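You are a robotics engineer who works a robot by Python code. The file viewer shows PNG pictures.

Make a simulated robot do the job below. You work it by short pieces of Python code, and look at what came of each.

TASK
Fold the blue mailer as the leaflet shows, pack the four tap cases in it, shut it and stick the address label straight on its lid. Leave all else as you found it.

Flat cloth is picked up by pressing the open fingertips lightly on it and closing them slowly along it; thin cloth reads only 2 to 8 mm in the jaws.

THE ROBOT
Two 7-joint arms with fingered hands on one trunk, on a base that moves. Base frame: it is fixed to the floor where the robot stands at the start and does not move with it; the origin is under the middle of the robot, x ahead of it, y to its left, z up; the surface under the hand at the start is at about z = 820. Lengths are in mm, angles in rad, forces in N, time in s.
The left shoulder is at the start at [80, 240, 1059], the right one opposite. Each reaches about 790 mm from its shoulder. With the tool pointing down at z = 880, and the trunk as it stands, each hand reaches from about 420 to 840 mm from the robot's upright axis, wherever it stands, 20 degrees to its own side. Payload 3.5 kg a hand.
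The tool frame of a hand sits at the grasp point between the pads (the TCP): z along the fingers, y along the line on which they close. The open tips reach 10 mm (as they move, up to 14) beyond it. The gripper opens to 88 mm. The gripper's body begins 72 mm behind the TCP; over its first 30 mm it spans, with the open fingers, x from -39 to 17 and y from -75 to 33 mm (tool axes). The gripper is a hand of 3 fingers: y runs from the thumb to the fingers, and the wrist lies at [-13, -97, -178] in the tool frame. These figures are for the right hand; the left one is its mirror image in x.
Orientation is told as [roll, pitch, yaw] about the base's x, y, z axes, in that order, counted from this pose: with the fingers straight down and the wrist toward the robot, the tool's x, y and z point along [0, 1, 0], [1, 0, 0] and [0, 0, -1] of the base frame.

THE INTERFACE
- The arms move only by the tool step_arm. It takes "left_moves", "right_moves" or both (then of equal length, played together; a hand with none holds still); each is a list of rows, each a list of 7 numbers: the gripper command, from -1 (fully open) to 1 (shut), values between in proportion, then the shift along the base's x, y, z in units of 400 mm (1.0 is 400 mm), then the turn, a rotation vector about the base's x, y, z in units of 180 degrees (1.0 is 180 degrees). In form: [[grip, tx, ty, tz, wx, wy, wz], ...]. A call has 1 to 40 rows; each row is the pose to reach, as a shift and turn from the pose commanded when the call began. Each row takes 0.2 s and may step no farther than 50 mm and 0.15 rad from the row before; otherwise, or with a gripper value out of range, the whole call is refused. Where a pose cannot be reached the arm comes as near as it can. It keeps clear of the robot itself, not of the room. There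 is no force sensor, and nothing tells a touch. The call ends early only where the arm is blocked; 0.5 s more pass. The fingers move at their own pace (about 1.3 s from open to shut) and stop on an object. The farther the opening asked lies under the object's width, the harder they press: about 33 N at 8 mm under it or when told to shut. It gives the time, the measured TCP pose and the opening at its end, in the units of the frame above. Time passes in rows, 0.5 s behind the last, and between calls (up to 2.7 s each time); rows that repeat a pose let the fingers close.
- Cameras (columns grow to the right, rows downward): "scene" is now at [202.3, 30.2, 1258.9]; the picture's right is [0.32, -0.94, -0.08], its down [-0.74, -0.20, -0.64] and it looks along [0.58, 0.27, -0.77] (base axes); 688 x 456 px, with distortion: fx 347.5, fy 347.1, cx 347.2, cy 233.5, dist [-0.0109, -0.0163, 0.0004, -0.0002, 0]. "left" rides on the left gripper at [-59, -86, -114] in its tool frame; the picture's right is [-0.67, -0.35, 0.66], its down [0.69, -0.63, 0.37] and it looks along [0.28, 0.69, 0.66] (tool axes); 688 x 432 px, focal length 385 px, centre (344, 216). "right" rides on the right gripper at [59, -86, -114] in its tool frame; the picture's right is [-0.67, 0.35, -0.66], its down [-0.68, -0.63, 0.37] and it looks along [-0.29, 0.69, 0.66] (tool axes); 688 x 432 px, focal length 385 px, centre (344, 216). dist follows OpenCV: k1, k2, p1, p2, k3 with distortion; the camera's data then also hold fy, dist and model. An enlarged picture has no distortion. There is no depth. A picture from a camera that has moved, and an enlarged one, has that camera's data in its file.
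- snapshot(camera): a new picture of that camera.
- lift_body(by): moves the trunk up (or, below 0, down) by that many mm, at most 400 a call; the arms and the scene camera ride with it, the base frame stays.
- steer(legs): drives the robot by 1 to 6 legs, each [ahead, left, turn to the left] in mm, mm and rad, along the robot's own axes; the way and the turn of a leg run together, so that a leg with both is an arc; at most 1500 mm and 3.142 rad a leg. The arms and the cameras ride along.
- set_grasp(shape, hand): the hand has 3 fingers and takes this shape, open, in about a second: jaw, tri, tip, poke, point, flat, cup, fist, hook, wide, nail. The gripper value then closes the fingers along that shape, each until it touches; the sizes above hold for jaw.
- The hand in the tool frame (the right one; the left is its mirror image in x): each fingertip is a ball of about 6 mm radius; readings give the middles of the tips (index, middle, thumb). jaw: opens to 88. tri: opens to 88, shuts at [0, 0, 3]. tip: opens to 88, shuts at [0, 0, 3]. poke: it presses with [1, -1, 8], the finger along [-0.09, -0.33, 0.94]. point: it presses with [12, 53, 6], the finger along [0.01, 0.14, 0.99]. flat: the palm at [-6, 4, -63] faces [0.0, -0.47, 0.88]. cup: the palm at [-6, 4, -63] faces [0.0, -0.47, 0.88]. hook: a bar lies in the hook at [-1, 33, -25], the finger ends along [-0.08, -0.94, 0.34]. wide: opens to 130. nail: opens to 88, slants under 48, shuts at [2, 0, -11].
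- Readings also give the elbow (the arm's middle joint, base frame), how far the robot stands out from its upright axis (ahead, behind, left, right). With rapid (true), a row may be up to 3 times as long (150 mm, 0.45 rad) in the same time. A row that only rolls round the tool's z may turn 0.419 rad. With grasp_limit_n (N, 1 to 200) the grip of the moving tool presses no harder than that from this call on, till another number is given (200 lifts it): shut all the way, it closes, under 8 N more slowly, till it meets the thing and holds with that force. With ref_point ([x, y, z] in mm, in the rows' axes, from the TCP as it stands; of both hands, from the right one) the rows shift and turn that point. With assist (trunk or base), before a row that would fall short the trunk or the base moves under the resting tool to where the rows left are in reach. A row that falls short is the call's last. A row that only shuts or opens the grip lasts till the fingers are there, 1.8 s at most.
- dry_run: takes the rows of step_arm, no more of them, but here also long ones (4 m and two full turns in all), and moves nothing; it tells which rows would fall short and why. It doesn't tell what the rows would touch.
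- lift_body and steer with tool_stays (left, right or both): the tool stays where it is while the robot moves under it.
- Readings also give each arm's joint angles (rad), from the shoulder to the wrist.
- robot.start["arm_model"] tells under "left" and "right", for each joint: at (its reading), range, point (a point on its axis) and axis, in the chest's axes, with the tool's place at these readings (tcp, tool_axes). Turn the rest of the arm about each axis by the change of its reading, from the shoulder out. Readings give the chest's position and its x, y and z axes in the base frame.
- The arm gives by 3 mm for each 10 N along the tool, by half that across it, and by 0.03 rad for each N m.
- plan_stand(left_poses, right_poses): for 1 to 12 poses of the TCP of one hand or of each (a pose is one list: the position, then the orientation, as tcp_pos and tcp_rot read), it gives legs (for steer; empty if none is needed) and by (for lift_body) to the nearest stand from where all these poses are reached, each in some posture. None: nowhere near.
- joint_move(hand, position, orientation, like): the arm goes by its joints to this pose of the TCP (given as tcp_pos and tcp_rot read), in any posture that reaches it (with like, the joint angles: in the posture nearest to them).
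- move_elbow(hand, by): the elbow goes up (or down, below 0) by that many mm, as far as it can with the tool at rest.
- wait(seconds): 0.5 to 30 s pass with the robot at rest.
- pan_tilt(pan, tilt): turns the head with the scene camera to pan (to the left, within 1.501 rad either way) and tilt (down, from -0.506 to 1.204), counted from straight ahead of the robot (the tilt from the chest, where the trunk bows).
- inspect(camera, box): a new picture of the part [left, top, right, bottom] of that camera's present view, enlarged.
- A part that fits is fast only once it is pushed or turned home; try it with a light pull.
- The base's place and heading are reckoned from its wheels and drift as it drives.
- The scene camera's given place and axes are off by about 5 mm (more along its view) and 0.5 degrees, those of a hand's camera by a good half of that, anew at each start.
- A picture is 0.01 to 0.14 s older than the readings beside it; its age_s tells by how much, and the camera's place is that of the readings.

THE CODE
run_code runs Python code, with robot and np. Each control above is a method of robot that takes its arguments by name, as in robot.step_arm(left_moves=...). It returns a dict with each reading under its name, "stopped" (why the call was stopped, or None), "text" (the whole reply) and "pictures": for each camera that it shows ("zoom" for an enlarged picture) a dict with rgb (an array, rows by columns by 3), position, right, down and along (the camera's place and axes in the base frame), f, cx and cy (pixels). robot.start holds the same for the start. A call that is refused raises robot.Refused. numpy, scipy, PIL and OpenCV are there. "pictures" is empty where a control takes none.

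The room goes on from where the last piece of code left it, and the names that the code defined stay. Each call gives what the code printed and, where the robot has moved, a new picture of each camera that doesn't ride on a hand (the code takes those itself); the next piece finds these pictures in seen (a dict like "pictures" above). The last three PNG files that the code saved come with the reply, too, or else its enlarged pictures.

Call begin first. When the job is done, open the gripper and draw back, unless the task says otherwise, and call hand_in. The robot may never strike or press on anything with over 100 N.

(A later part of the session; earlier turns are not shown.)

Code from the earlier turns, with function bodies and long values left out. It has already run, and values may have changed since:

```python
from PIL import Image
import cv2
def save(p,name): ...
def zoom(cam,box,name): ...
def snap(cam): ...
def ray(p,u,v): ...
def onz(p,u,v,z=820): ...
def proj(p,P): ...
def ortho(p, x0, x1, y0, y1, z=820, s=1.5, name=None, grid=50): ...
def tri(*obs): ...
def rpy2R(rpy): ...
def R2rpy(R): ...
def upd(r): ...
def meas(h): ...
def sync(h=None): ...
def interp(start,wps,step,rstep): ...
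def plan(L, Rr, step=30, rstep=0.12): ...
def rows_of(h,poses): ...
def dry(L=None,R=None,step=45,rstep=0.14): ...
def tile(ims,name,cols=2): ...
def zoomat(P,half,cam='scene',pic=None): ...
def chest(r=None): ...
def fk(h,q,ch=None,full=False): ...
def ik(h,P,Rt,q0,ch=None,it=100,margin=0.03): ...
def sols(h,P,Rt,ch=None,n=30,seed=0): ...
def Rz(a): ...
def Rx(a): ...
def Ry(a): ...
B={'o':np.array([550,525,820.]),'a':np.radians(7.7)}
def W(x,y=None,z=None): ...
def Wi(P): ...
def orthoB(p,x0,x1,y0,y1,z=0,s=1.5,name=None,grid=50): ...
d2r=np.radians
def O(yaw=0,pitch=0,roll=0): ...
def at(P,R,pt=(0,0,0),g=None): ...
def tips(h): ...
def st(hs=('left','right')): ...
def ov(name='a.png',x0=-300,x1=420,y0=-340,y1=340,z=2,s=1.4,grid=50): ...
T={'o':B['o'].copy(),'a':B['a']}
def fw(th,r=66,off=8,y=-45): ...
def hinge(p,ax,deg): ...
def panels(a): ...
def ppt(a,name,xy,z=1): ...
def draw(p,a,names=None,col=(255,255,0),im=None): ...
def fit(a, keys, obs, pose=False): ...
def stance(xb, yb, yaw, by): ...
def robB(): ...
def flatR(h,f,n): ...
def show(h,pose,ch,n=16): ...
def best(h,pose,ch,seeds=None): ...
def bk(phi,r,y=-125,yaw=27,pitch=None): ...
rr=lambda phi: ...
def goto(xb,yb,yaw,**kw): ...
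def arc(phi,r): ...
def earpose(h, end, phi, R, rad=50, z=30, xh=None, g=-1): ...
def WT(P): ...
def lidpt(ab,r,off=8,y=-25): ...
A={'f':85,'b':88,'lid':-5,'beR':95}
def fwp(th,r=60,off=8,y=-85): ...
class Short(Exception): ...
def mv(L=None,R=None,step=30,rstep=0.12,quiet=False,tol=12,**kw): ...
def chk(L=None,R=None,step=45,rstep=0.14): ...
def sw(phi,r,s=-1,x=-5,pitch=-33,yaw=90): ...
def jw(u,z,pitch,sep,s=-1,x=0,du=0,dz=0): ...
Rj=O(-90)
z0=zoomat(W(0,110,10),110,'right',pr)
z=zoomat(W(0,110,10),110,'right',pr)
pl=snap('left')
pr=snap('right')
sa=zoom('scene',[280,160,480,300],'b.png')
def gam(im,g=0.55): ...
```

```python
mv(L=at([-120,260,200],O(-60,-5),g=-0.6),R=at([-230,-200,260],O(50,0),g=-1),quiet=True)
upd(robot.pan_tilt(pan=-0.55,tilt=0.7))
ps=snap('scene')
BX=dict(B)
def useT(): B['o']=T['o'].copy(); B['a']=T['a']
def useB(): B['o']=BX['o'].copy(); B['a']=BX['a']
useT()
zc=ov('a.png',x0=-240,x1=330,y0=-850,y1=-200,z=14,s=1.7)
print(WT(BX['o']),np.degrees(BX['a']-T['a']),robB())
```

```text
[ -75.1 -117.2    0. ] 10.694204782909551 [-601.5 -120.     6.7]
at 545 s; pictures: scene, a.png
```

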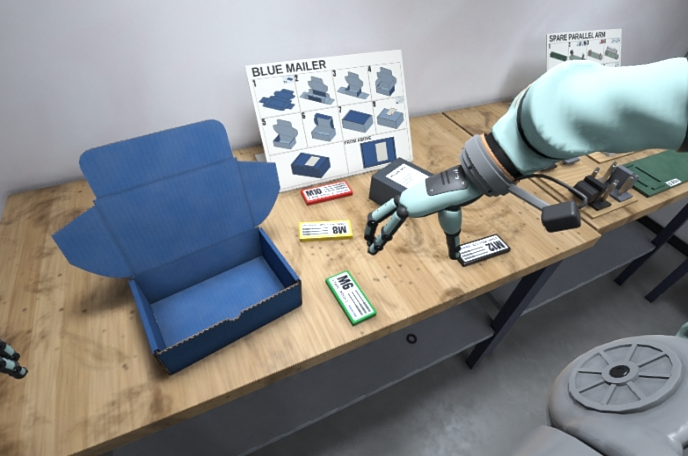

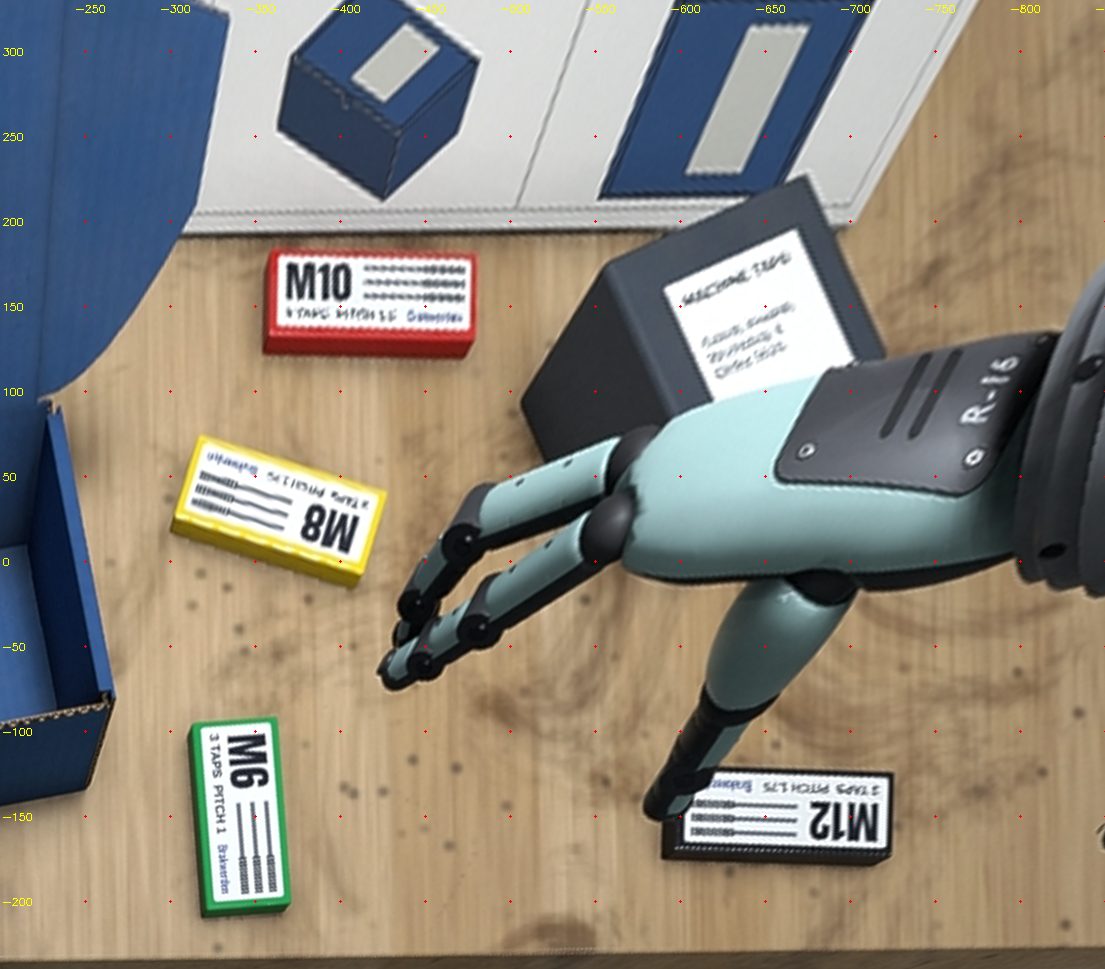

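```python
goto(-535,-190,4); upd(robot.pan_tilt(pan=-0.45,tilt=0.8))
CASE={'M6':(-148.5,-342,94,111),'M8':(33,-366,-16.5,114),'M10':(157.6,-419,-1.5,122),'M12':(-147.6,-659.4,-1.3,132)}
def outline(p,c,h=14,w=50,im=None):
    x,y,a,l=c; im=np.ascontiguousarray(np.array(p['rgb'] if im is None else im))
    for z,col in ((h,(255,0,255)),(0,(0,255,255))):
        X=np.array([[-w/2,-l/2,z],[w/2,-l/2,z],[w/2,l/2,z],[-w/2,l/2,z]])@Rz(d2r(a)).T+[x,y,0]
        cv2.polylines(im,[(proj(p,W(X))*16).astype(np.int32)],True,col,1,cv2.LINE_AA,4)
    return im
c=CASE['M12']; chk(R=at([c[0],c[1],70],O(c[2]),g=-1)); mv(R=[at([c[0]-30,c[1]+40,200],O(c[2]),g=-1),at([c[0],c[1],70],O(c[2]),g=-1)])
pr=snap('right'); z=zoomat(W(c[0],c[1],10),70); tile([outline(pr,c),outline(z,c)],'a.png')
```

```text
rob [-536.2 -190.5    4.1] None
R B [-145.  -658.7   69.5] err [ 2.6  0.7 -0.5] rerr [-0.2  0.1 -0.1] w 86.8 tips [[-98.0, -654.9, 66.7], [-95.4, -668.1, 65.4], [-195.6, -657.5, 68.0]] elbB [-437. -709.  459.] q [0.7, 2.01, -1.36, 2.09, 0.66, -0.31, 1.41]
at 552 s; pictures: scene, a.png
```

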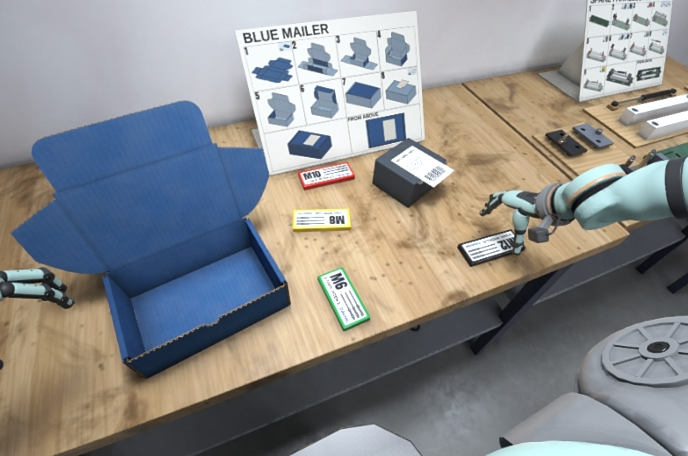

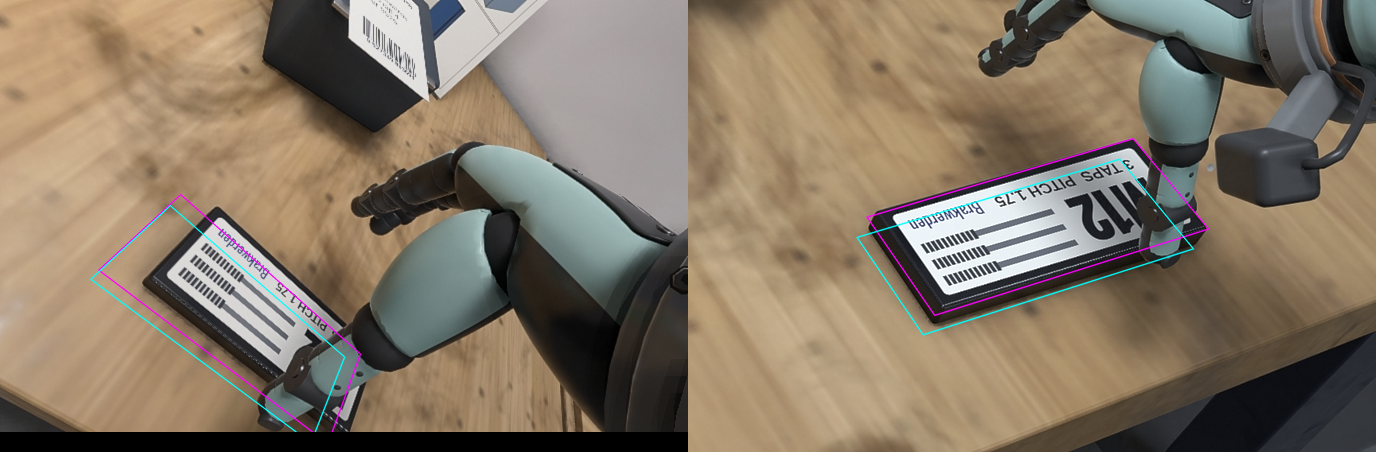

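```python
print(tri((z,254,312),(pr,146,280))[1],Wi(tri((z,254,312),(pr,146,280))[0]),Wi(tri((z,184,217),(pr,217,208))[0]))
for h in (8,10,12): print(h,Wi(onz(pr,146,280,821.7+h)),Wi(onz(pr,217,208,821.7+h)),Wi(onz(z,254,312,821.7+h)),Wi(onz(z,184,217,821.7+h)))
print(proj(z,W(tips('right'))),proj(pr,W(tips('right'))))
Image.fromarray(z['rgb']).save('a.png')
```

```text
[7.6, 7.2] [-159.2 -610.3   -5.1] [-106.9 -611.4   -4. ]
8 [-161.  -609.3    8. ] [-109.2 -611.6    8. ] [-168.4 -600.7    8. ] [-118.8 -600.1    8. ]
10 [-161.8 -609.1   10. ] [-110.6 -611.4   10. ] [-169.3 -599.3   10. ] [-119.9 -598.7   10. ]
12 [-162.6 -609.    12. ] [-112.  -611.3   12. ] [-170.1 -597.9   12. ] [-121.  -597.3   12. ]
[[314.9  53. ]
 [337.2  42.5]
 [480.  236.4]] [[353.5 208.3]
 [371.3 224. ]
 [261.8 413.9]]
at 552 s; pictures: a.png
```

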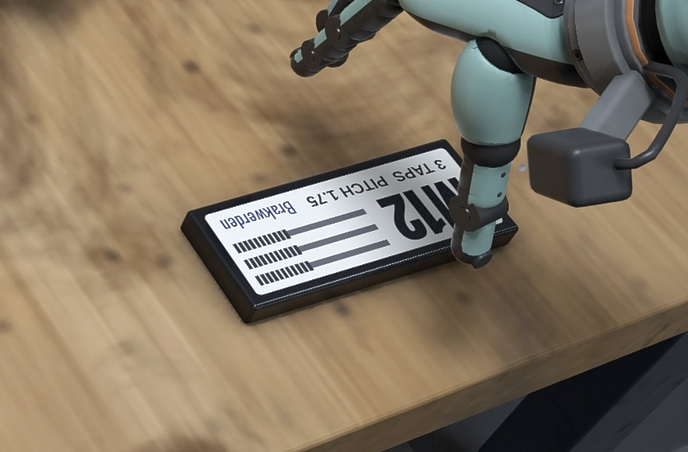

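```python
def pick(c,off=(6,-5),g0=-0.75,zg=9.5,zup=130):
    x,y=c[0]+off[0],c[1]+off[1]; R=O(c[2])
    mv(R=[at([x,y,45],R,g=g0),at([x,y,zg],R,g=g0)],step=15)
    mv(R=[(None,None,-0.1),(None,None,0.4)],grasp_limit_n=18,quiet=True); upd(robot.wait(seconds=0.8)); st(['right'])
    mv(R=[at([x,y,zg+15],R),at([x,y,zup],R)],step=20)
pick(c)
pr=snap('right'); z=zoomat(W(c[0],c[1],130),70); tile([pr['rgb'],z['rgb']],'a.png')
```

```text
R B [-139.5 -662.4    9.8] err [2.1 2.  0.3] rerr [-0.2  0.1 -0.1] w 78.9 tips [[-98.9, -658.4, 4.6], [-96.2, -672.3, 6.9], [-185.1, -661.6, 7.3]] elbB [-411. -718.  414.] q [0.62, 1.84, -1.37, 1.96, 0.3, -0.32, 1.72]
R B [-139.4 -662.2    9.8] err [2.2 2.2 0.3] rerr [-0.3  0.2 -0.1] w 45.1 tips [[-108.0, -657.9, 5.8], [-108.3, -672.2, 6.5], [-167.4, -660.5, 6.6]] elbB [-411. -718.  414.] q [0.62, 1.84, -1.37, 1.96, 0.3, -0.32, 1.72]
R B [-139.4 -664.7  129. ] err [ 2.2 -0.3 -1. ] rerr [-0.2  0.1 -0.1] w 44.5 tips [[-107.9, -661.0, 125.9], [-108.9, -675.6, 126.4], [-167.7, -663.1, 126.4]] elbB [-458. -693.  492.] q [0.69, 2.15, -1.22, 2.12, 1.28, -0.31, 0.88]
at 557 s; pictures: scene, a.png
```

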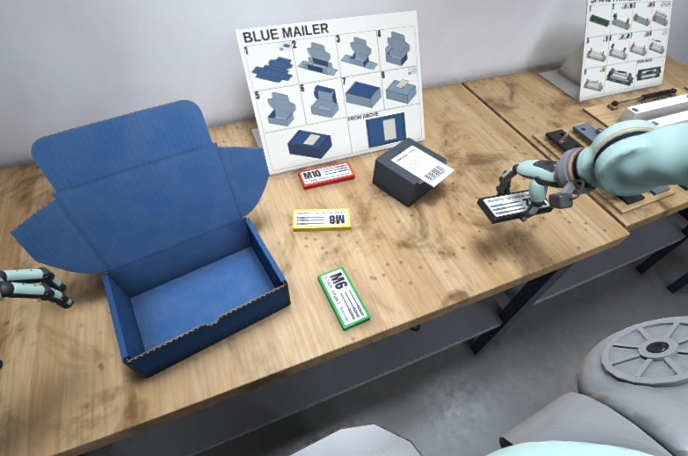

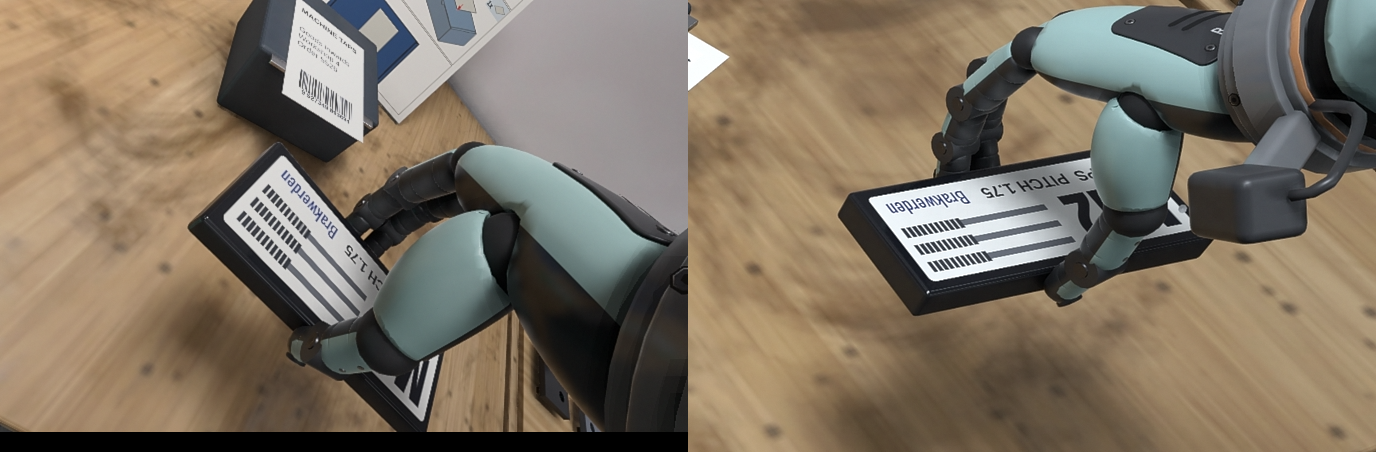

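```python
w1=at([-150,-450,150],O(50))
useB()
chk(R=[w1,at([-25,-120,140],O(90)),at([0,38,110],O(90))])
mv(R=[w1,at([-25,-120,140],O(90)),at([0,38,110],O(90))],step=25)
upd(robot.pan_tilt(pan=0.15,tilt=0.85))
z=zoomat(W(0,0,50),105); pr=snap('right'); tile([draw(z,A,['floor','f','b','sL','sR','tL','tR']),draw(pr,A,['floor','f','b','tL','tR'])],'a.png'); save(z,'b.png')
```

```text
R B [  3.8  38.8 108.9] err [ 3.8  0.8 -1.1] rerr [ 0.1  0.1 -0.1] w 44.5 tips [[0.0, 69.9, 106.7], [12.8, 70.3, 105.8], [2.8, 10.5, 106.2]] elbB [-148. -297.  292.] q [1.36, 0.46, -1.16, 1.44, 1.98, -1.2, -0.25]
at 565 s; pictures: scene, a.png, b.png
```

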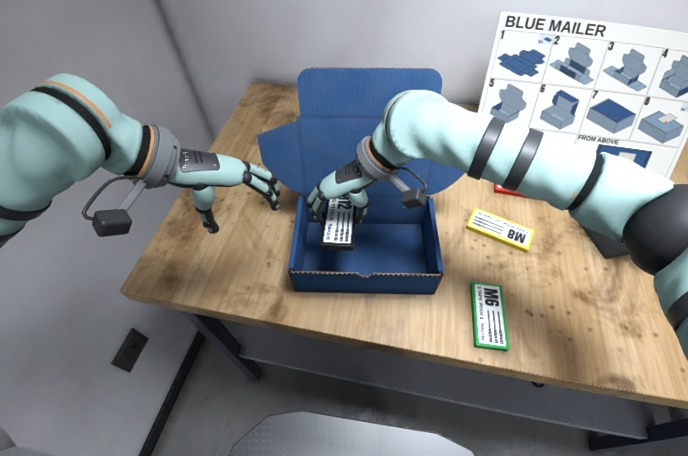

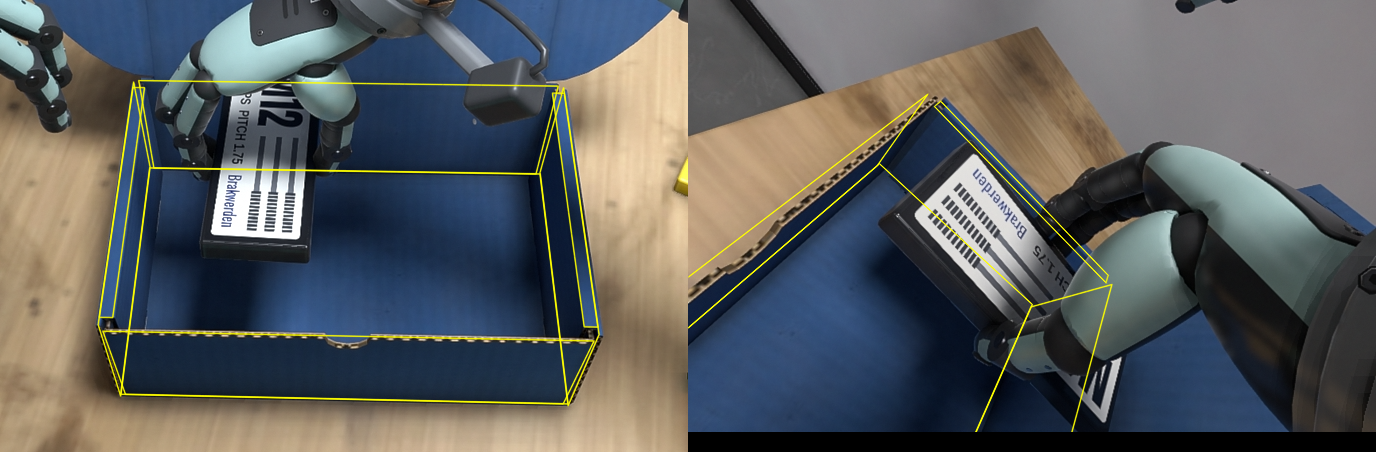

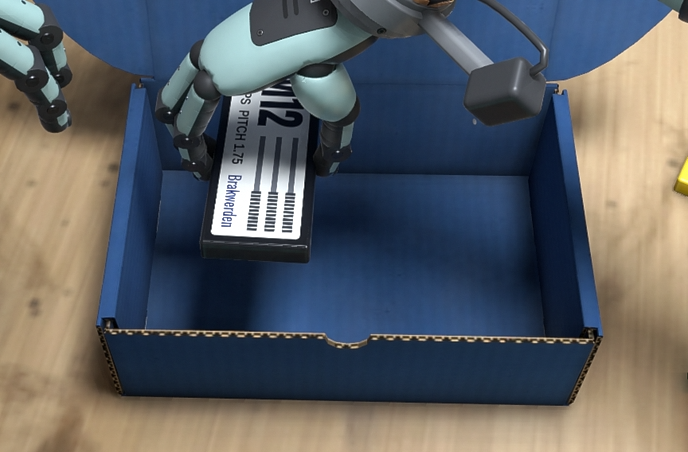

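```python
a1,a2=Wi(onz(z,201,238,821.7+111)),Wi(onz(z,310,245,821.7+111)); print(a1,a2,np.degrees(np.arctan2(a1[0]-a2[0],a1[1]-a2[1])))
print(proj(z,W(tips('right'))))
```

```text
[-47.7  69.1 111. ] [-50.5  17.9 111. ] 3.1860007481866823
[[207.1 162.9]
 [208.4 143.7]
 [327.1 161.3]]
at 565 s; pictures: none, as the robot has not moved
```

```python
for u,v in ((277,144),(197,212),(423,431)):
    print(Wi(onz(pr,u,v,821.7+111)))
print(Wi(tri((z,201,238),(pr,277,144))[0]),Wi(tri((z,310,245),(pr,197,212))[0]))
pl=snap('left'); zl=zoomat(W(0,38,100),110,'left',pl); tile([pl['rgb'],zl['rgb']],'a.png'); st()
```

```text
[-50.  75. 111.]
[-53.8  25.  111. ]
[ 68.9  18.  111. ]
[-50.7  68.6 116.5] [-54.8  18.6 119.3]
L B [-60.9 160.4 200.2] err [-0.1  0.8  0.9] rerr [-0.1  0.2 -0. ] w 72.2 tips [[-47.6, 120.3, 201.0], [-34.7, 128.3, 200.0], [-79.6, 197.5, 193.9]] elbB [-242.  488.  249.] q [0.52, 1.13, -0.15, 2.34, 1.88, -1.54, 0.49]
R B [  2.8  38.7 109.8] err [ 2.8  0.7 -0.2] rerr [ 0.2  0.1 -0.2] w 44.5 tips [[-0.9, 69.9, 107.7], [11.9, 70.2, 106.8], [1.8, 10.4, 107.0]] elbB [-146. -298.  292.] q [1.36, 0.46, -1.16, 1.43, 1.98, -1.2, -0.25]
at 565 s; pictures: a.png
```

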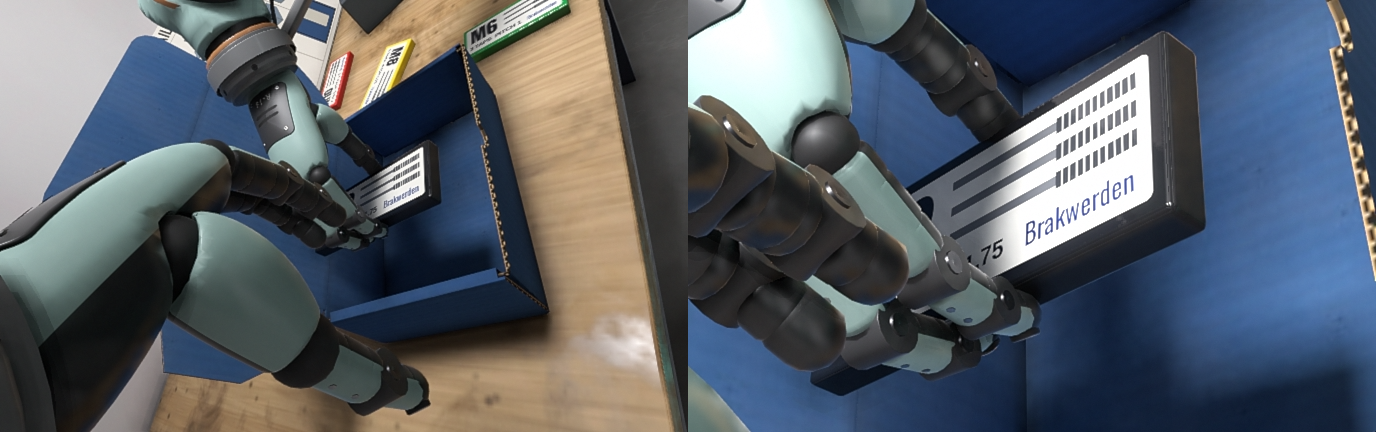

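```python
def place(x,y,yaw,zr,gopen=-0.45):
    R=O(yaw)
    mv(R=[at([x,y,100],R),at([x,y,65],R)],step=12)
    mv(R=[at([x,y,zr+8],R),at([x,y,zr],R)],step=10)
    mv(R=[(None,None,-0.1),(None,None,gopen)],quiet=True,grasp_limit_n=200); upd(robot.wait(seconds=0.5))
    mv(R=[at([x,y,zr+30],R),at([x,y-10,125],R)],step=20,quiet=True)
place(-11,38,93,12)
mv(R=at([-40,-190,150],O(70)),quiet=True)
z=zoomat(W(0,0,50),105); save(z,'b.png'); pl=snap('left'); save(pl,'a.png')
```

```text
R B [-8.4 38.  63.3] err [ 2.6 -0.  -1.7] rerr [ 0.1 -0.2 -0.1] w 44.5 tips [[-13.8, 68.8, 61.1], [-1.0, 69.9, 60.3], [-7.9, 9.7, 60.6]] elbB [-155. -296.  263.] q [1.27, 0.43, -1.18, 1.41, 1.93, -1.18, -0.35]
R B [-7.3 39.7 11.6] err [ 3.7  1.7 -0.4] rerr [ 0.  -0.2 -0.2] w 44.5 tips [[-12.6, 70.6, 9.4], [0.2, 70.1, 8.5], [-6.8, 11.4, 8.9]] elbB [-167. -284.  233.] q [1.19, 0.37, -1.19, 1.31, 1.87, -1.12, -0.46]
at 574 s; pictures: scene, b.png, a.png
```

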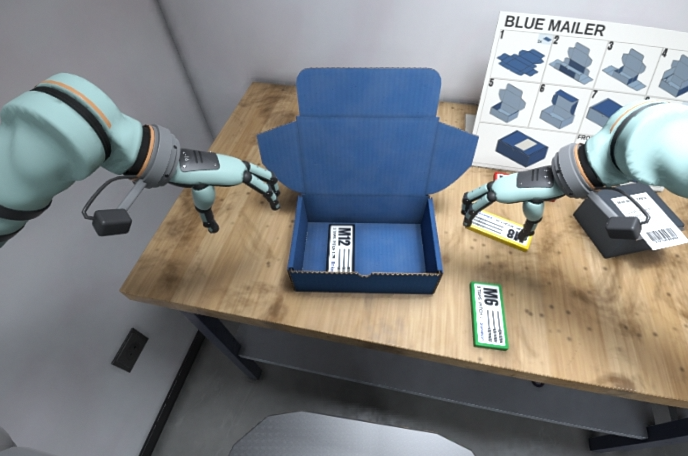

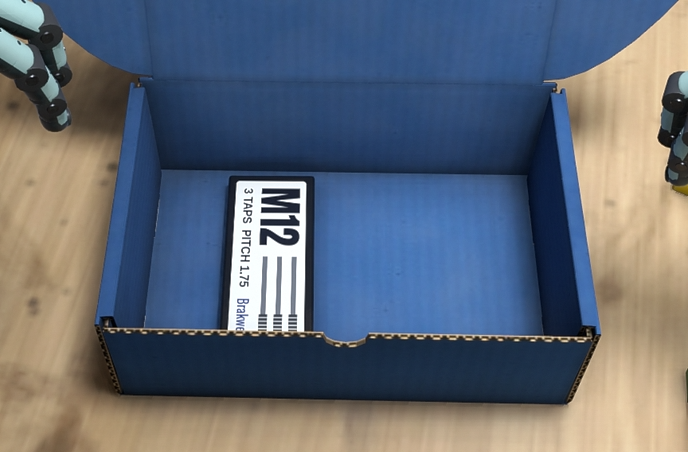

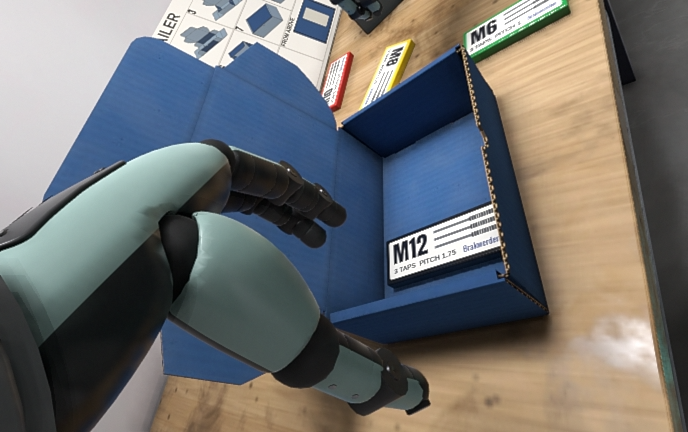

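```python
print(Wi(onz(z,229,177,821.7+14)),Wi(onz(z,314,178,821.7+14)),'floor back edge',Wi(onz(z,162,170,821.7+2)),Wi(onz(z,527,175,821.7+2)))
print(Wi(tri((z,229,177),(pl,391,281))[0]),Wi(tri((z,314,178),(pl,389,238))[0]))
```

```text
[59.5 67.5 14. ] [59.7 16.9 14. ] floor back edge [ 73.  110.1   2. ] [  73.3 -111.8    2. ]
[52.1 66.4 24.7] [54.3 16.8 23. ]
at 574 s; pictures: none, as the robot has not moved
```

```python
R=O(91)
mv(R=[at([-8,25,125],R,g=-0.6),at([-8,38,60],R),at([-8,38,12],R)],step=20,quiet=True)
mv(R=[(None,None,-0.1),(None,None,0.4)],grasp_limit_n=12,quiet=True); upd(robot.wait(seconds=0.8))
mv(R=[at([-8,38,14],R),at([4,38,14],R),at([4,38,12],R)],step=4)
mv(R=[(None,None,-0.1),(None,None,-0.45)],quiet=True,grasp_limit_n=200); upd(robot.wait(seconds=0.5))
mv(R=[at([4,38,45],R),at([0,28,125],R),at([-40,-190,150],O(70))],step=25,quiet=True)
z=zoomat(W(0,0,50),105); save(z,'b.png')
useT(); upd(robot.pan_tilt(pan=-0.3,tilt=0.7)); mv(R=at([-150,-480,170],O(30)),quiet=True)
zc=ov('a.png',x0=-60,x1=300,y0=-560,y1=-250,z=12,s=2.4); save(zoomat(W(170,-400,30),70),'c.png')
```

```text
R B [ 5.6 38.9 10.8] err [ 1.6  0.9 -1.2] rerr [-0.1 -0.1 -0.2] w 47.2 tips [[0.9, 69.1, 6.7], [14.8, 69.3, 7.9], [6.0, 9.8, 8.1]] elbB [-166. -277.  233.] q [1.19, 0.34, -1.17, 1.24, 1.86, -1.13, -0.47]
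at 592 s; pictures: scene, b.png, a.png, c.png
```

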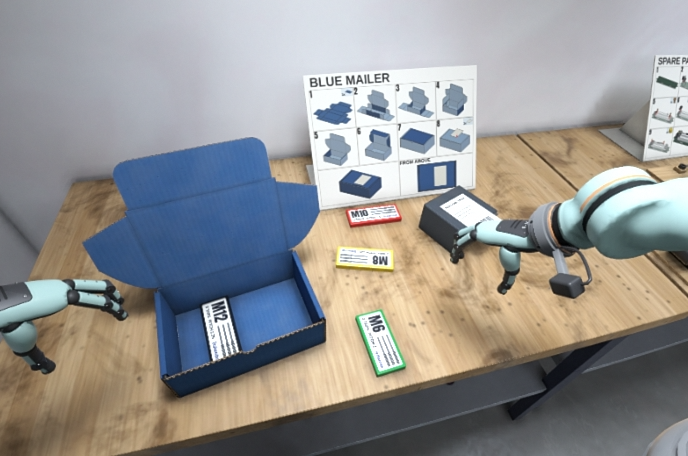

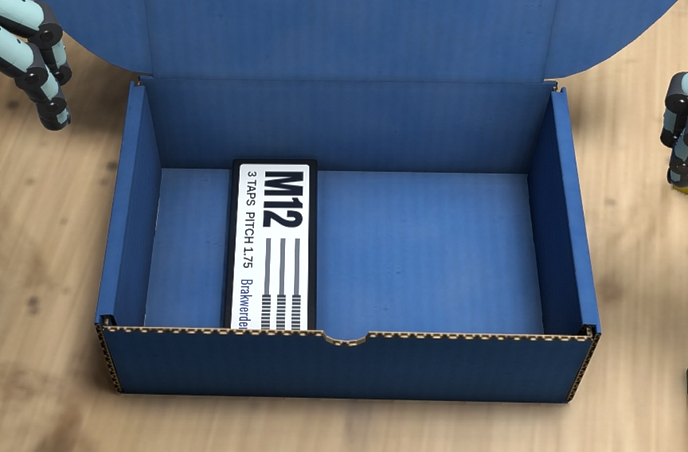

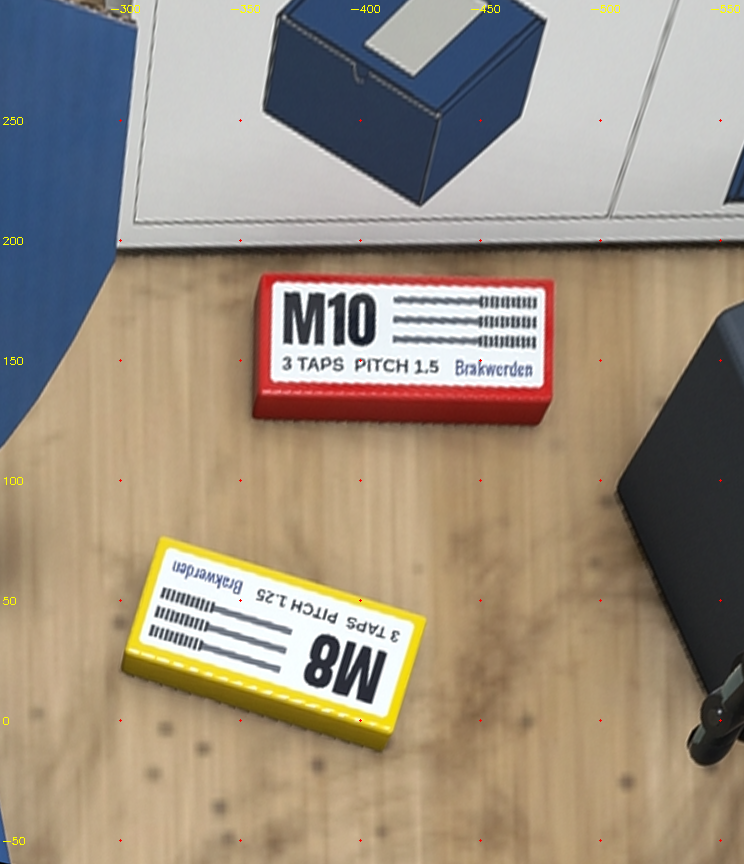

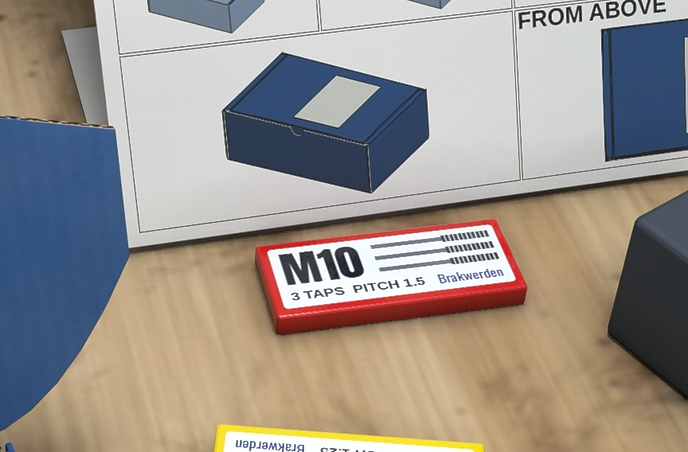

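```python
print(CASE); print(B); print(BX)
st()
p=snap('scene'); save(p['rgb'],'s.png') if False else None
```

```text
{'M6': (-148.5, -342, 94, 111), 'M8': (33, -366, -16.5, 114), 'M10': (157.6, -419, -1.5, 122), 'M12': (-147.6, -659.4, -1.3, 132)}
{'o': array([547.6, 527.7, 821.7]), 'a': np.float64(0.13788101090755203)}
{'o': array([489.3, 401.3, 821.7]), 'a': np.float64(0.3245300952518491)}
L B [-166.6   28.5  200.8] err [-2.   0.1  1.5] rerr [-0.1  0.2 -0. ] w 72.2 tips [[-146.0, -8.5, 201.6], [-134.9, 1.8, 200.6], [-191.8, 61.4, 194.5]] elbB [-402.  319.  249.] q [0.52, 1.13, -0.16, 2.33, 1.89, -1.54, 0.49]
R B [-146.9 -479.1  169.1] err [ 3.1  0.9 -0.9] rerr [-0.2 -0.2  0.3] w 65.1 tips [[-116.1, -456.0, 165.2], [-109.7, -467.7, 165.1], [-180.5, -499.2, 165.9]] elbB [-431. -705.  466.] q [0.82, 2.0, -0.96, 2.42, 1.5, -0.61, 0.67]
at 592 s; pictures: none, as the robot has not moved
```

```python
p=snap('scene')
im=None
for k in ('M6','M8','M10'): im=outline(p,CASE[k],im=im)
import PIL.Image
PIL.Image.fromarray(cv2.resize(im,None,fx=2,fy=2)).save('s.png')
```

```text
at 592 s; pictures: s.png
```

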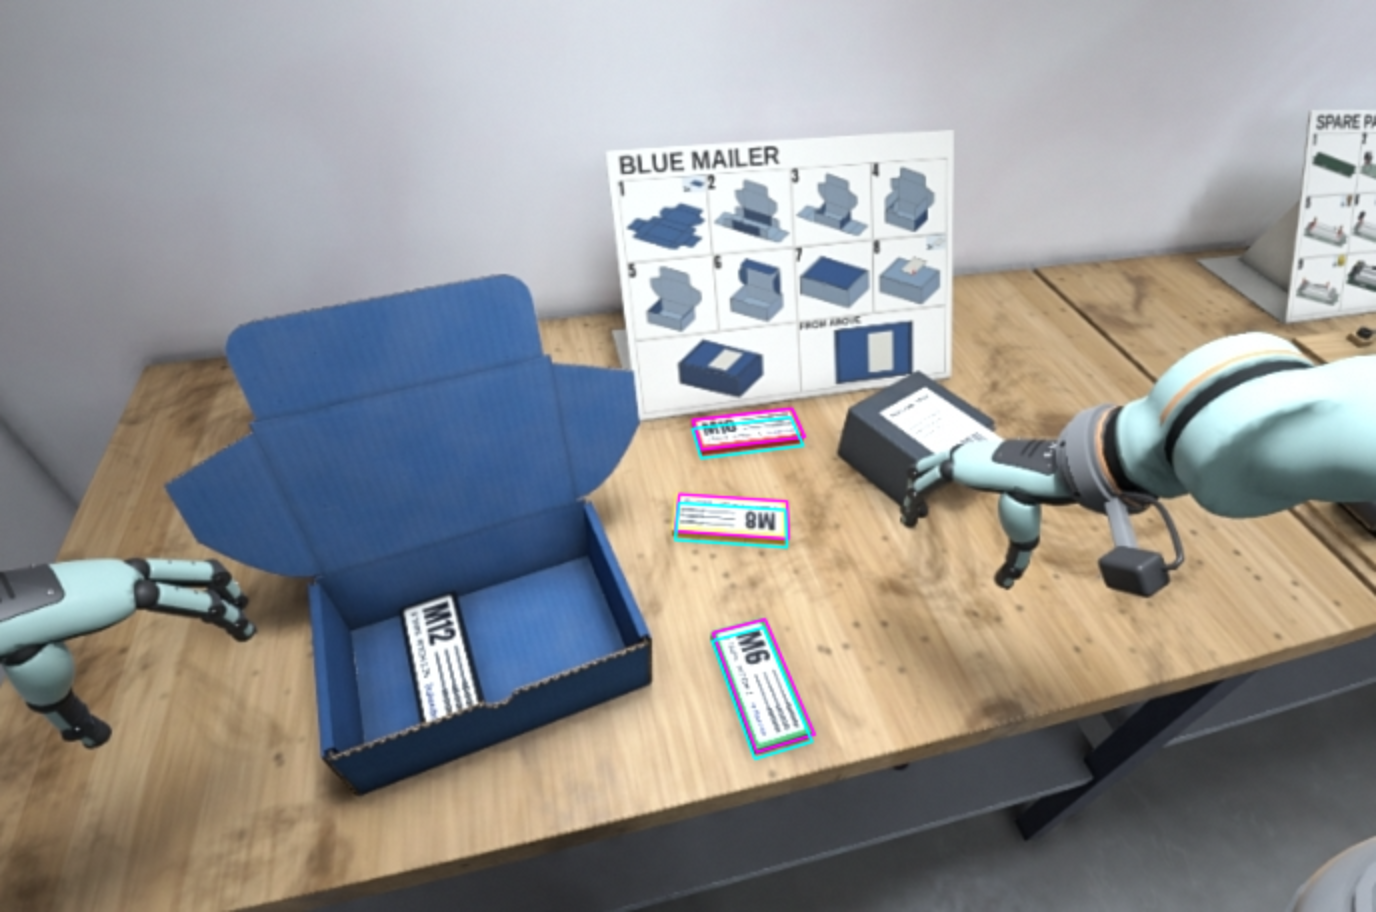

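```python
c=CASE['M8']; R=O(c[2])
seq=[at([-80,-430,170],O(10),g=-0.75),at([c[0]+6,c[1]+0,110],R,g=-0.75),at([c[0]+6,c[1]+0,50],R,g=-0.75)]
chk(R=seq+[at([c[0]+6,c[1]+0,9],R,g=-0.75)])
mv(R=seq)
p=snap('right'); q=zoomat(W([c[0],c[1],20]),90)
tile([outline(p,c),outline(q,c)],'a.png',2)
```

```text
R B [  40.2 -364.    49.8] err [ 1.2  2.  -0.2] rerr [-0.2 -0.2  0.1] w 78.5 tips [[83.1, -371.1, 45.9], [80.3, -385.5, 45.3], [-3.0, -351.2, 46.9]] elbB [-217. -586.  276.] q [1.09, 0.91, -1.15, 1.72, 1.09, -1.59, 1.96]
at 594 s; pictures: scene, a.png
```

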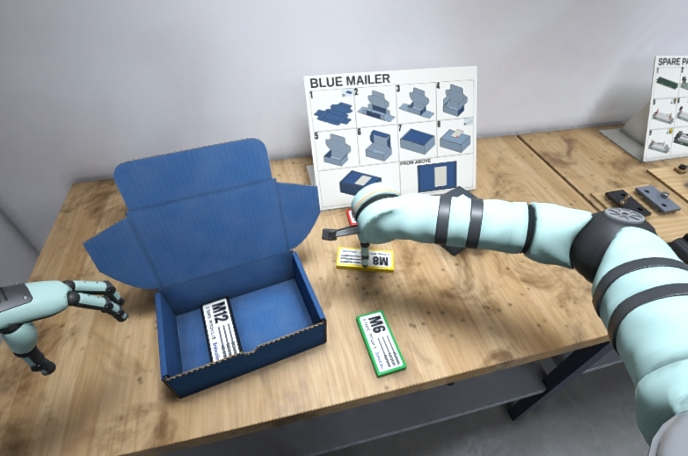

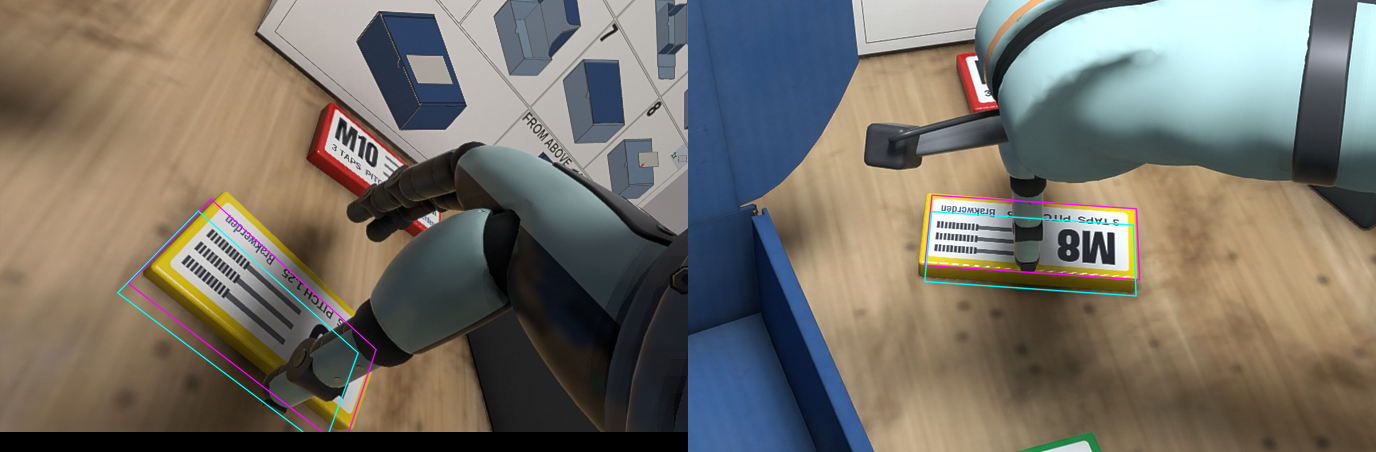

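```python
pick(CASE['M8'],off=(7,1),zg=8.5)
p=snap('right'); q=zoomat(meas('right')[0],90)
tile([p['rgb'],q['rgb']],'a.png',2)
```

```text
R B [  42.6 -363.3    8.5] err [2.6 1.7 0. ] rerr [-0.3 -0.3  0.1] w 78.1 tips [[85.4, -370.4, 4.6], [82.6, -384.7, 5.6], [-0.7, -350.6, 5.5]] elbB [-222. -576.  256.] q [1.04, 0.86, -1.18, 1.63, 0.98, -1.51, 1.94]
R B [  42.3 -363.2    8.5] err [2.3 1.8 0. ] rerr [-0.2 -0.2  0.1] w 44.2 tips [[69.7, -366.1, 5.5], [65.6, -379.7, 6.5], [11.7, -354.5, 5.0]] elbB [-222. -576.  256.] q [1.04, 0.86, -1.18, 1.63, 0.98, -1.51, 1.94]
R B [  42.6 -363.6  129. ] err [ 2.6  1.4 -1. ] rerr [-0.2 -0.2  0.1] w 43.3 tips [[70.0, -366.6, 126.0], [67.1, -380.6, 127.1], [12.0, -354.9, 125.5]] elbB [-212. -592.  316.] q [1.21, 0.99, -1.09, 1.8, 1.31, -1.75, 1.98]
at 599 s; pictures: scene, a.png
```

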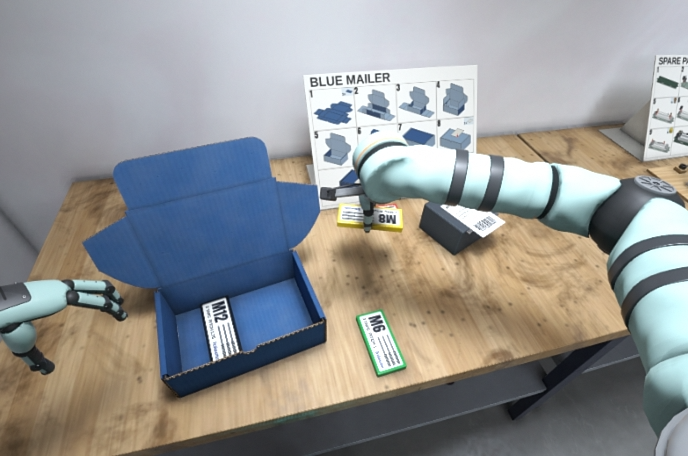

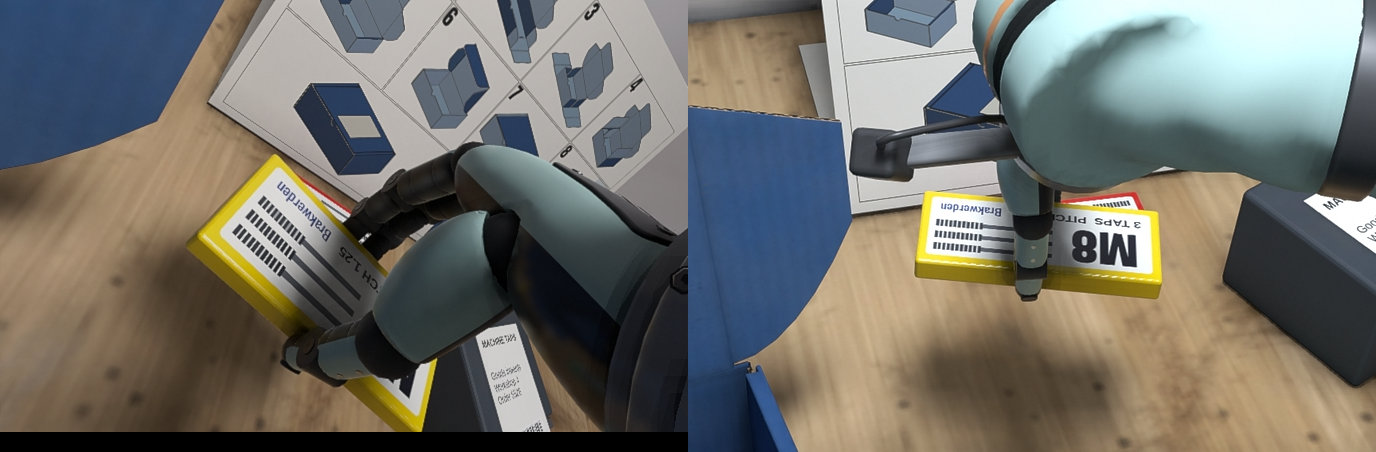

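```python
seq=[at([-60,-370,140],O(0)),at([-110,-330,145],O(60))]
useB()
seq+=[at([-20,-100,145],O(90)),at([-5,30,135],O(90)),at([0,40,110],O(90))]
chk(R=seq)
mv(R=seq,step=30)
upd(robot.pan_tilt(pan=0.15,tilt=0.85))
p=snap('right'); q=zoomat(W([0,20,60]),130)
tile([p['rgb'],q['rgb']],'a.png',2)
```

```text
R B [  1.9  40.6 109.6] err [ 1.9  0.6 -0.4] rerr [ 0.2  0.2 -0. ] w 43.7 tips [[-3.0, 67.7, 106.6], [11.4, 68.9, 107.6], [2.2, 8.8, 106.2]] elbB [-148. -295.  284.] q [1.34, 0.44, -1.12, 1.43, 1.95, -1.25, -0.23]
at 606 s; pictures: scene, a.png
```

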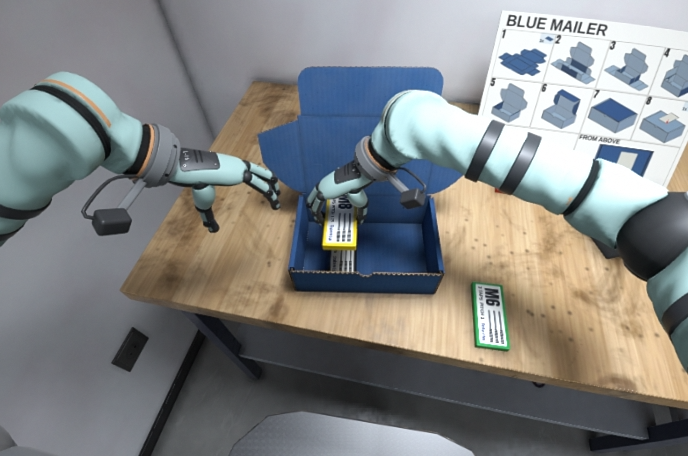

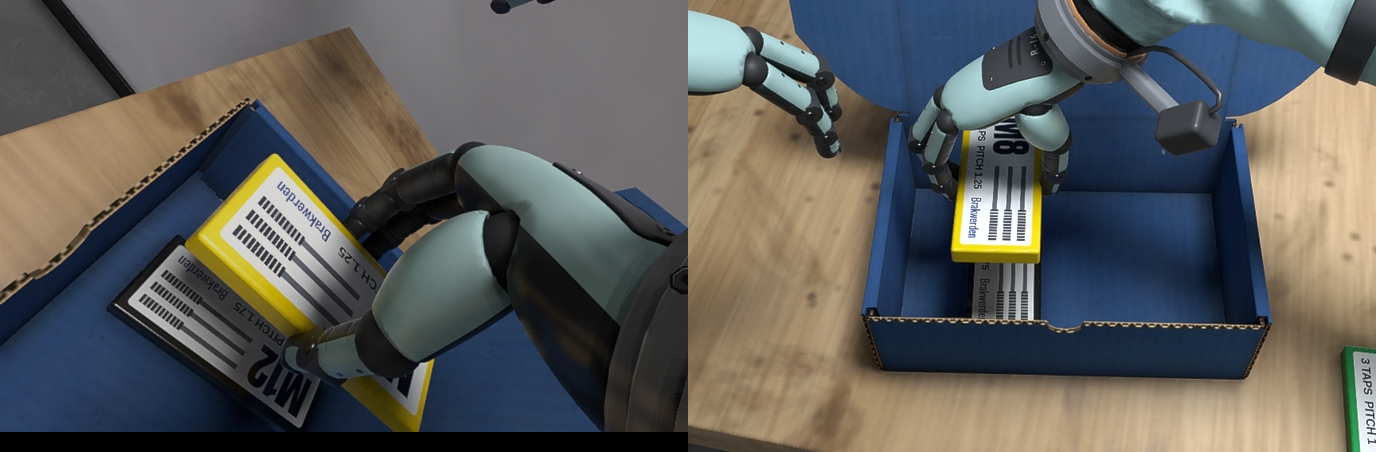

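```python
zt=W([0,0,114])[2]
for uv in [(951-688,250),(1040-688,252),(963-688,130)]:
    print(Wi(onz(q,uv[0],uv[1],zt)).round(1))
zt=W([0,0,16])[2]
for uv in [(968-688,318),(1040-688,318),(972-688,265),(1040-688,265)]:
    print('M12',Wi(onz(q,uv[0],uv[1],zt)).round(1))
zt=W([0,0,78])[2]
for uv in [(865-688,316),(1270-688,325),(897-688,118),(1240-688,122)]:
    print('box',Wi(onz(q,uv[0],uv[1],zt)).round(1))
# hand camera
zt=W([0,0,114])[2]
for uv in [(277,154),(196,236),(436,360)]:
    print('hc M8',Wi(onz(p,uv[0],uv[1],zt)).round(1))
zt=W([0,0,16])[2]
for uv in [(178,236),(108,306),(300,428)]:
    print('hc M12',Wi(onz(p,uv[0],uv[1],zt)).round(1))
```

```text
[-54.   65.9 114. ]
[-54.2  15.  114. ]
[ 36.2  65.  114. ]
M12 [-44.   62.6  16. ]
M12 [-42.9  14.6  16. ]
M12 [-2.3 62.5 16. ]
M12 [-1.2 15.4 16. ]
box [-78.3 117.8  78. ]
box [ -78.4 -119.7   78. ]
box [ 76.9 115.7  78. ]
box [  77.9 -119.1   78. ]
hc M8 [-47.2  67.4 114. ]
hc M8 [-48.6  16.9 114. ]
hc M8 [ 63.8  47.6 114. ]
hc M12 [-49.2  65.3  16. ]
hc M12 [-49.8  15.3  16. ]
hc M12 [73.7 23.3 16. ]
at 606 s; pictures: none, as the robot has not moved
```

```python
R=O(90)
mv(R=[at([6,39,100],R),at([6,39,50],R)],step=12)
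mv(R=[at([6,39,33],R),at([6,39,27],R)],step=8)
p=snap('right'); q=zoomat(W([0,20,40]),110)
tile([p['rgb'],q['rgb']],'a.png',2)
```

```text
R B [ 6.8 39.3 49.2] err [ 0.8  0.3 -0.8] rerr [ 0.1 -0.1 -0.1] w 43.7 tips [[1.9, 66.4, 46.1], [16.2, 67.6, 47.2], [7.0, 7.5, 45.8]] elbB [-157. -286.  252.] q [1.25, 0.39, -1.15, 1.32, 1.89, -1.17, -0.37]
R B [ 7.5 40.2 26.5] err [ 1.5  1.2 -0.5] rerr [ 0.1 -0.1  0.2] w 43.7 tips [[2.5, 67.3, 23.4], [16.8, 68.5, 24.5], [7.9, 8.4, 23.1]] elbB [-162. -280.  239.] q [1.21, 0.36, -1.15, 1.27, 1.87, -1.15, -0.42]
at 609 s; pictures: scene, a.png
```

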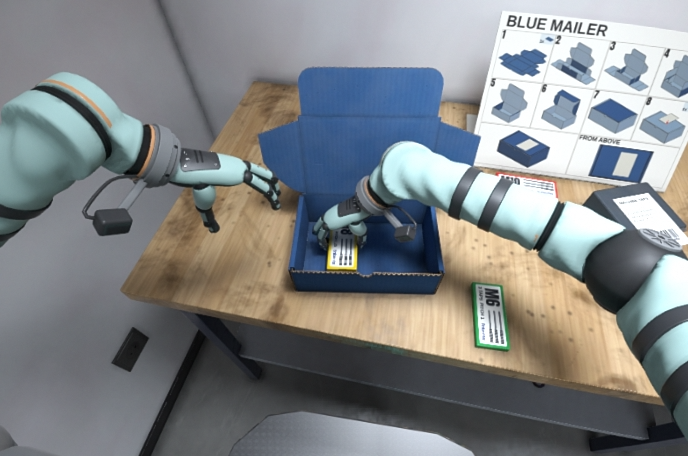

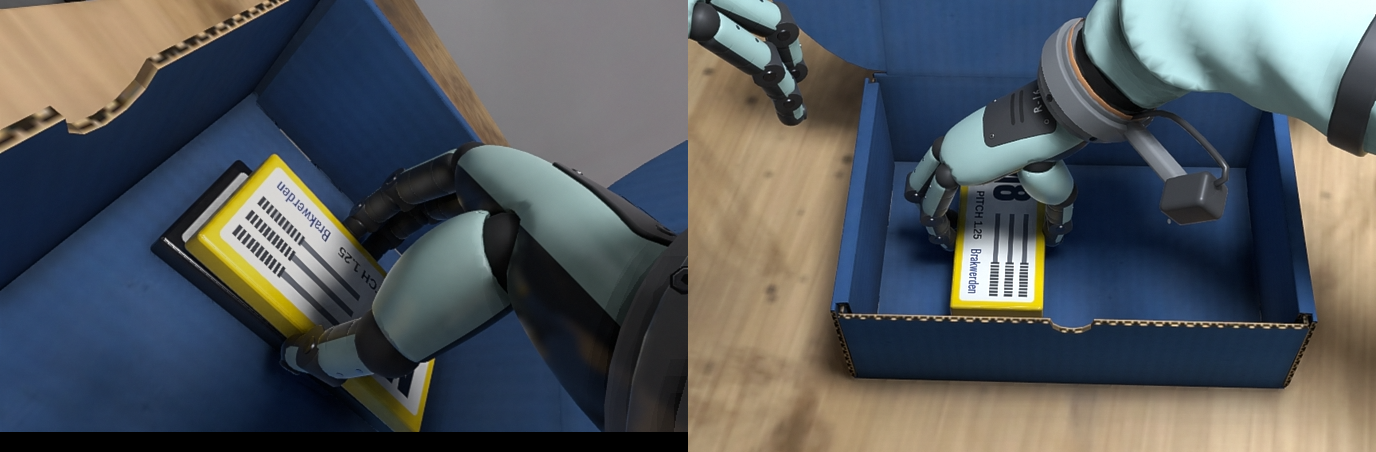

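```python
R=O(90)
mv(R=[at([6,39,24],R)],step=8)
mv(R=[(None,None,-0.1),(None,None,-0.45)],quiet=True,grasp_limit_n=200); upd(robot.wait(seconds=0.5))
mv(R=[at([6,39,55],R),at([0,30,130],R)],step=20,quiet=True)
p=snap('right')
mv(R=[at([-20,-100,145],O(90))],quiet=True)
useT()
mv(R=[at([-110,-330,145],O(60)),at([-40,-400,140],O(0))])
useB(); q=zoomat(W([0,0,40]),110); useT()
tile([p['rgb'],q['rgb']],'a.png',2)
```

```text
R B [ 9.1 40.6 22.9] err [ 3.1  1.6 -1.1] rerr [0.1 0.1 0. ] w 43.7 tips [[4.2, 67.7, 19.9], [18.5, 68.9, 20.8], [9.4, 8.8, 19.5]] elbB [-161. -278.  241.] q [1.21, 0.35, -1.15, 1.27, 1.86, -1.14, -0.42]
R B [ -37.  -399.5  139.2] err [ 3.   0.5 -0.8] rerr [-0.1 -0.3 -0.1] w 66.1 tips [[0.5, -394.7, 136.1], [1.0, -408.2, 136.3], [-76.0, -399.6, 136.0]] elbB [-274. -663.  343.] q [1.08, 1.3, -1.03, 2.18, 1.27, -1.51, 1.74]
at 619 s; pictures: scene, a.png
```

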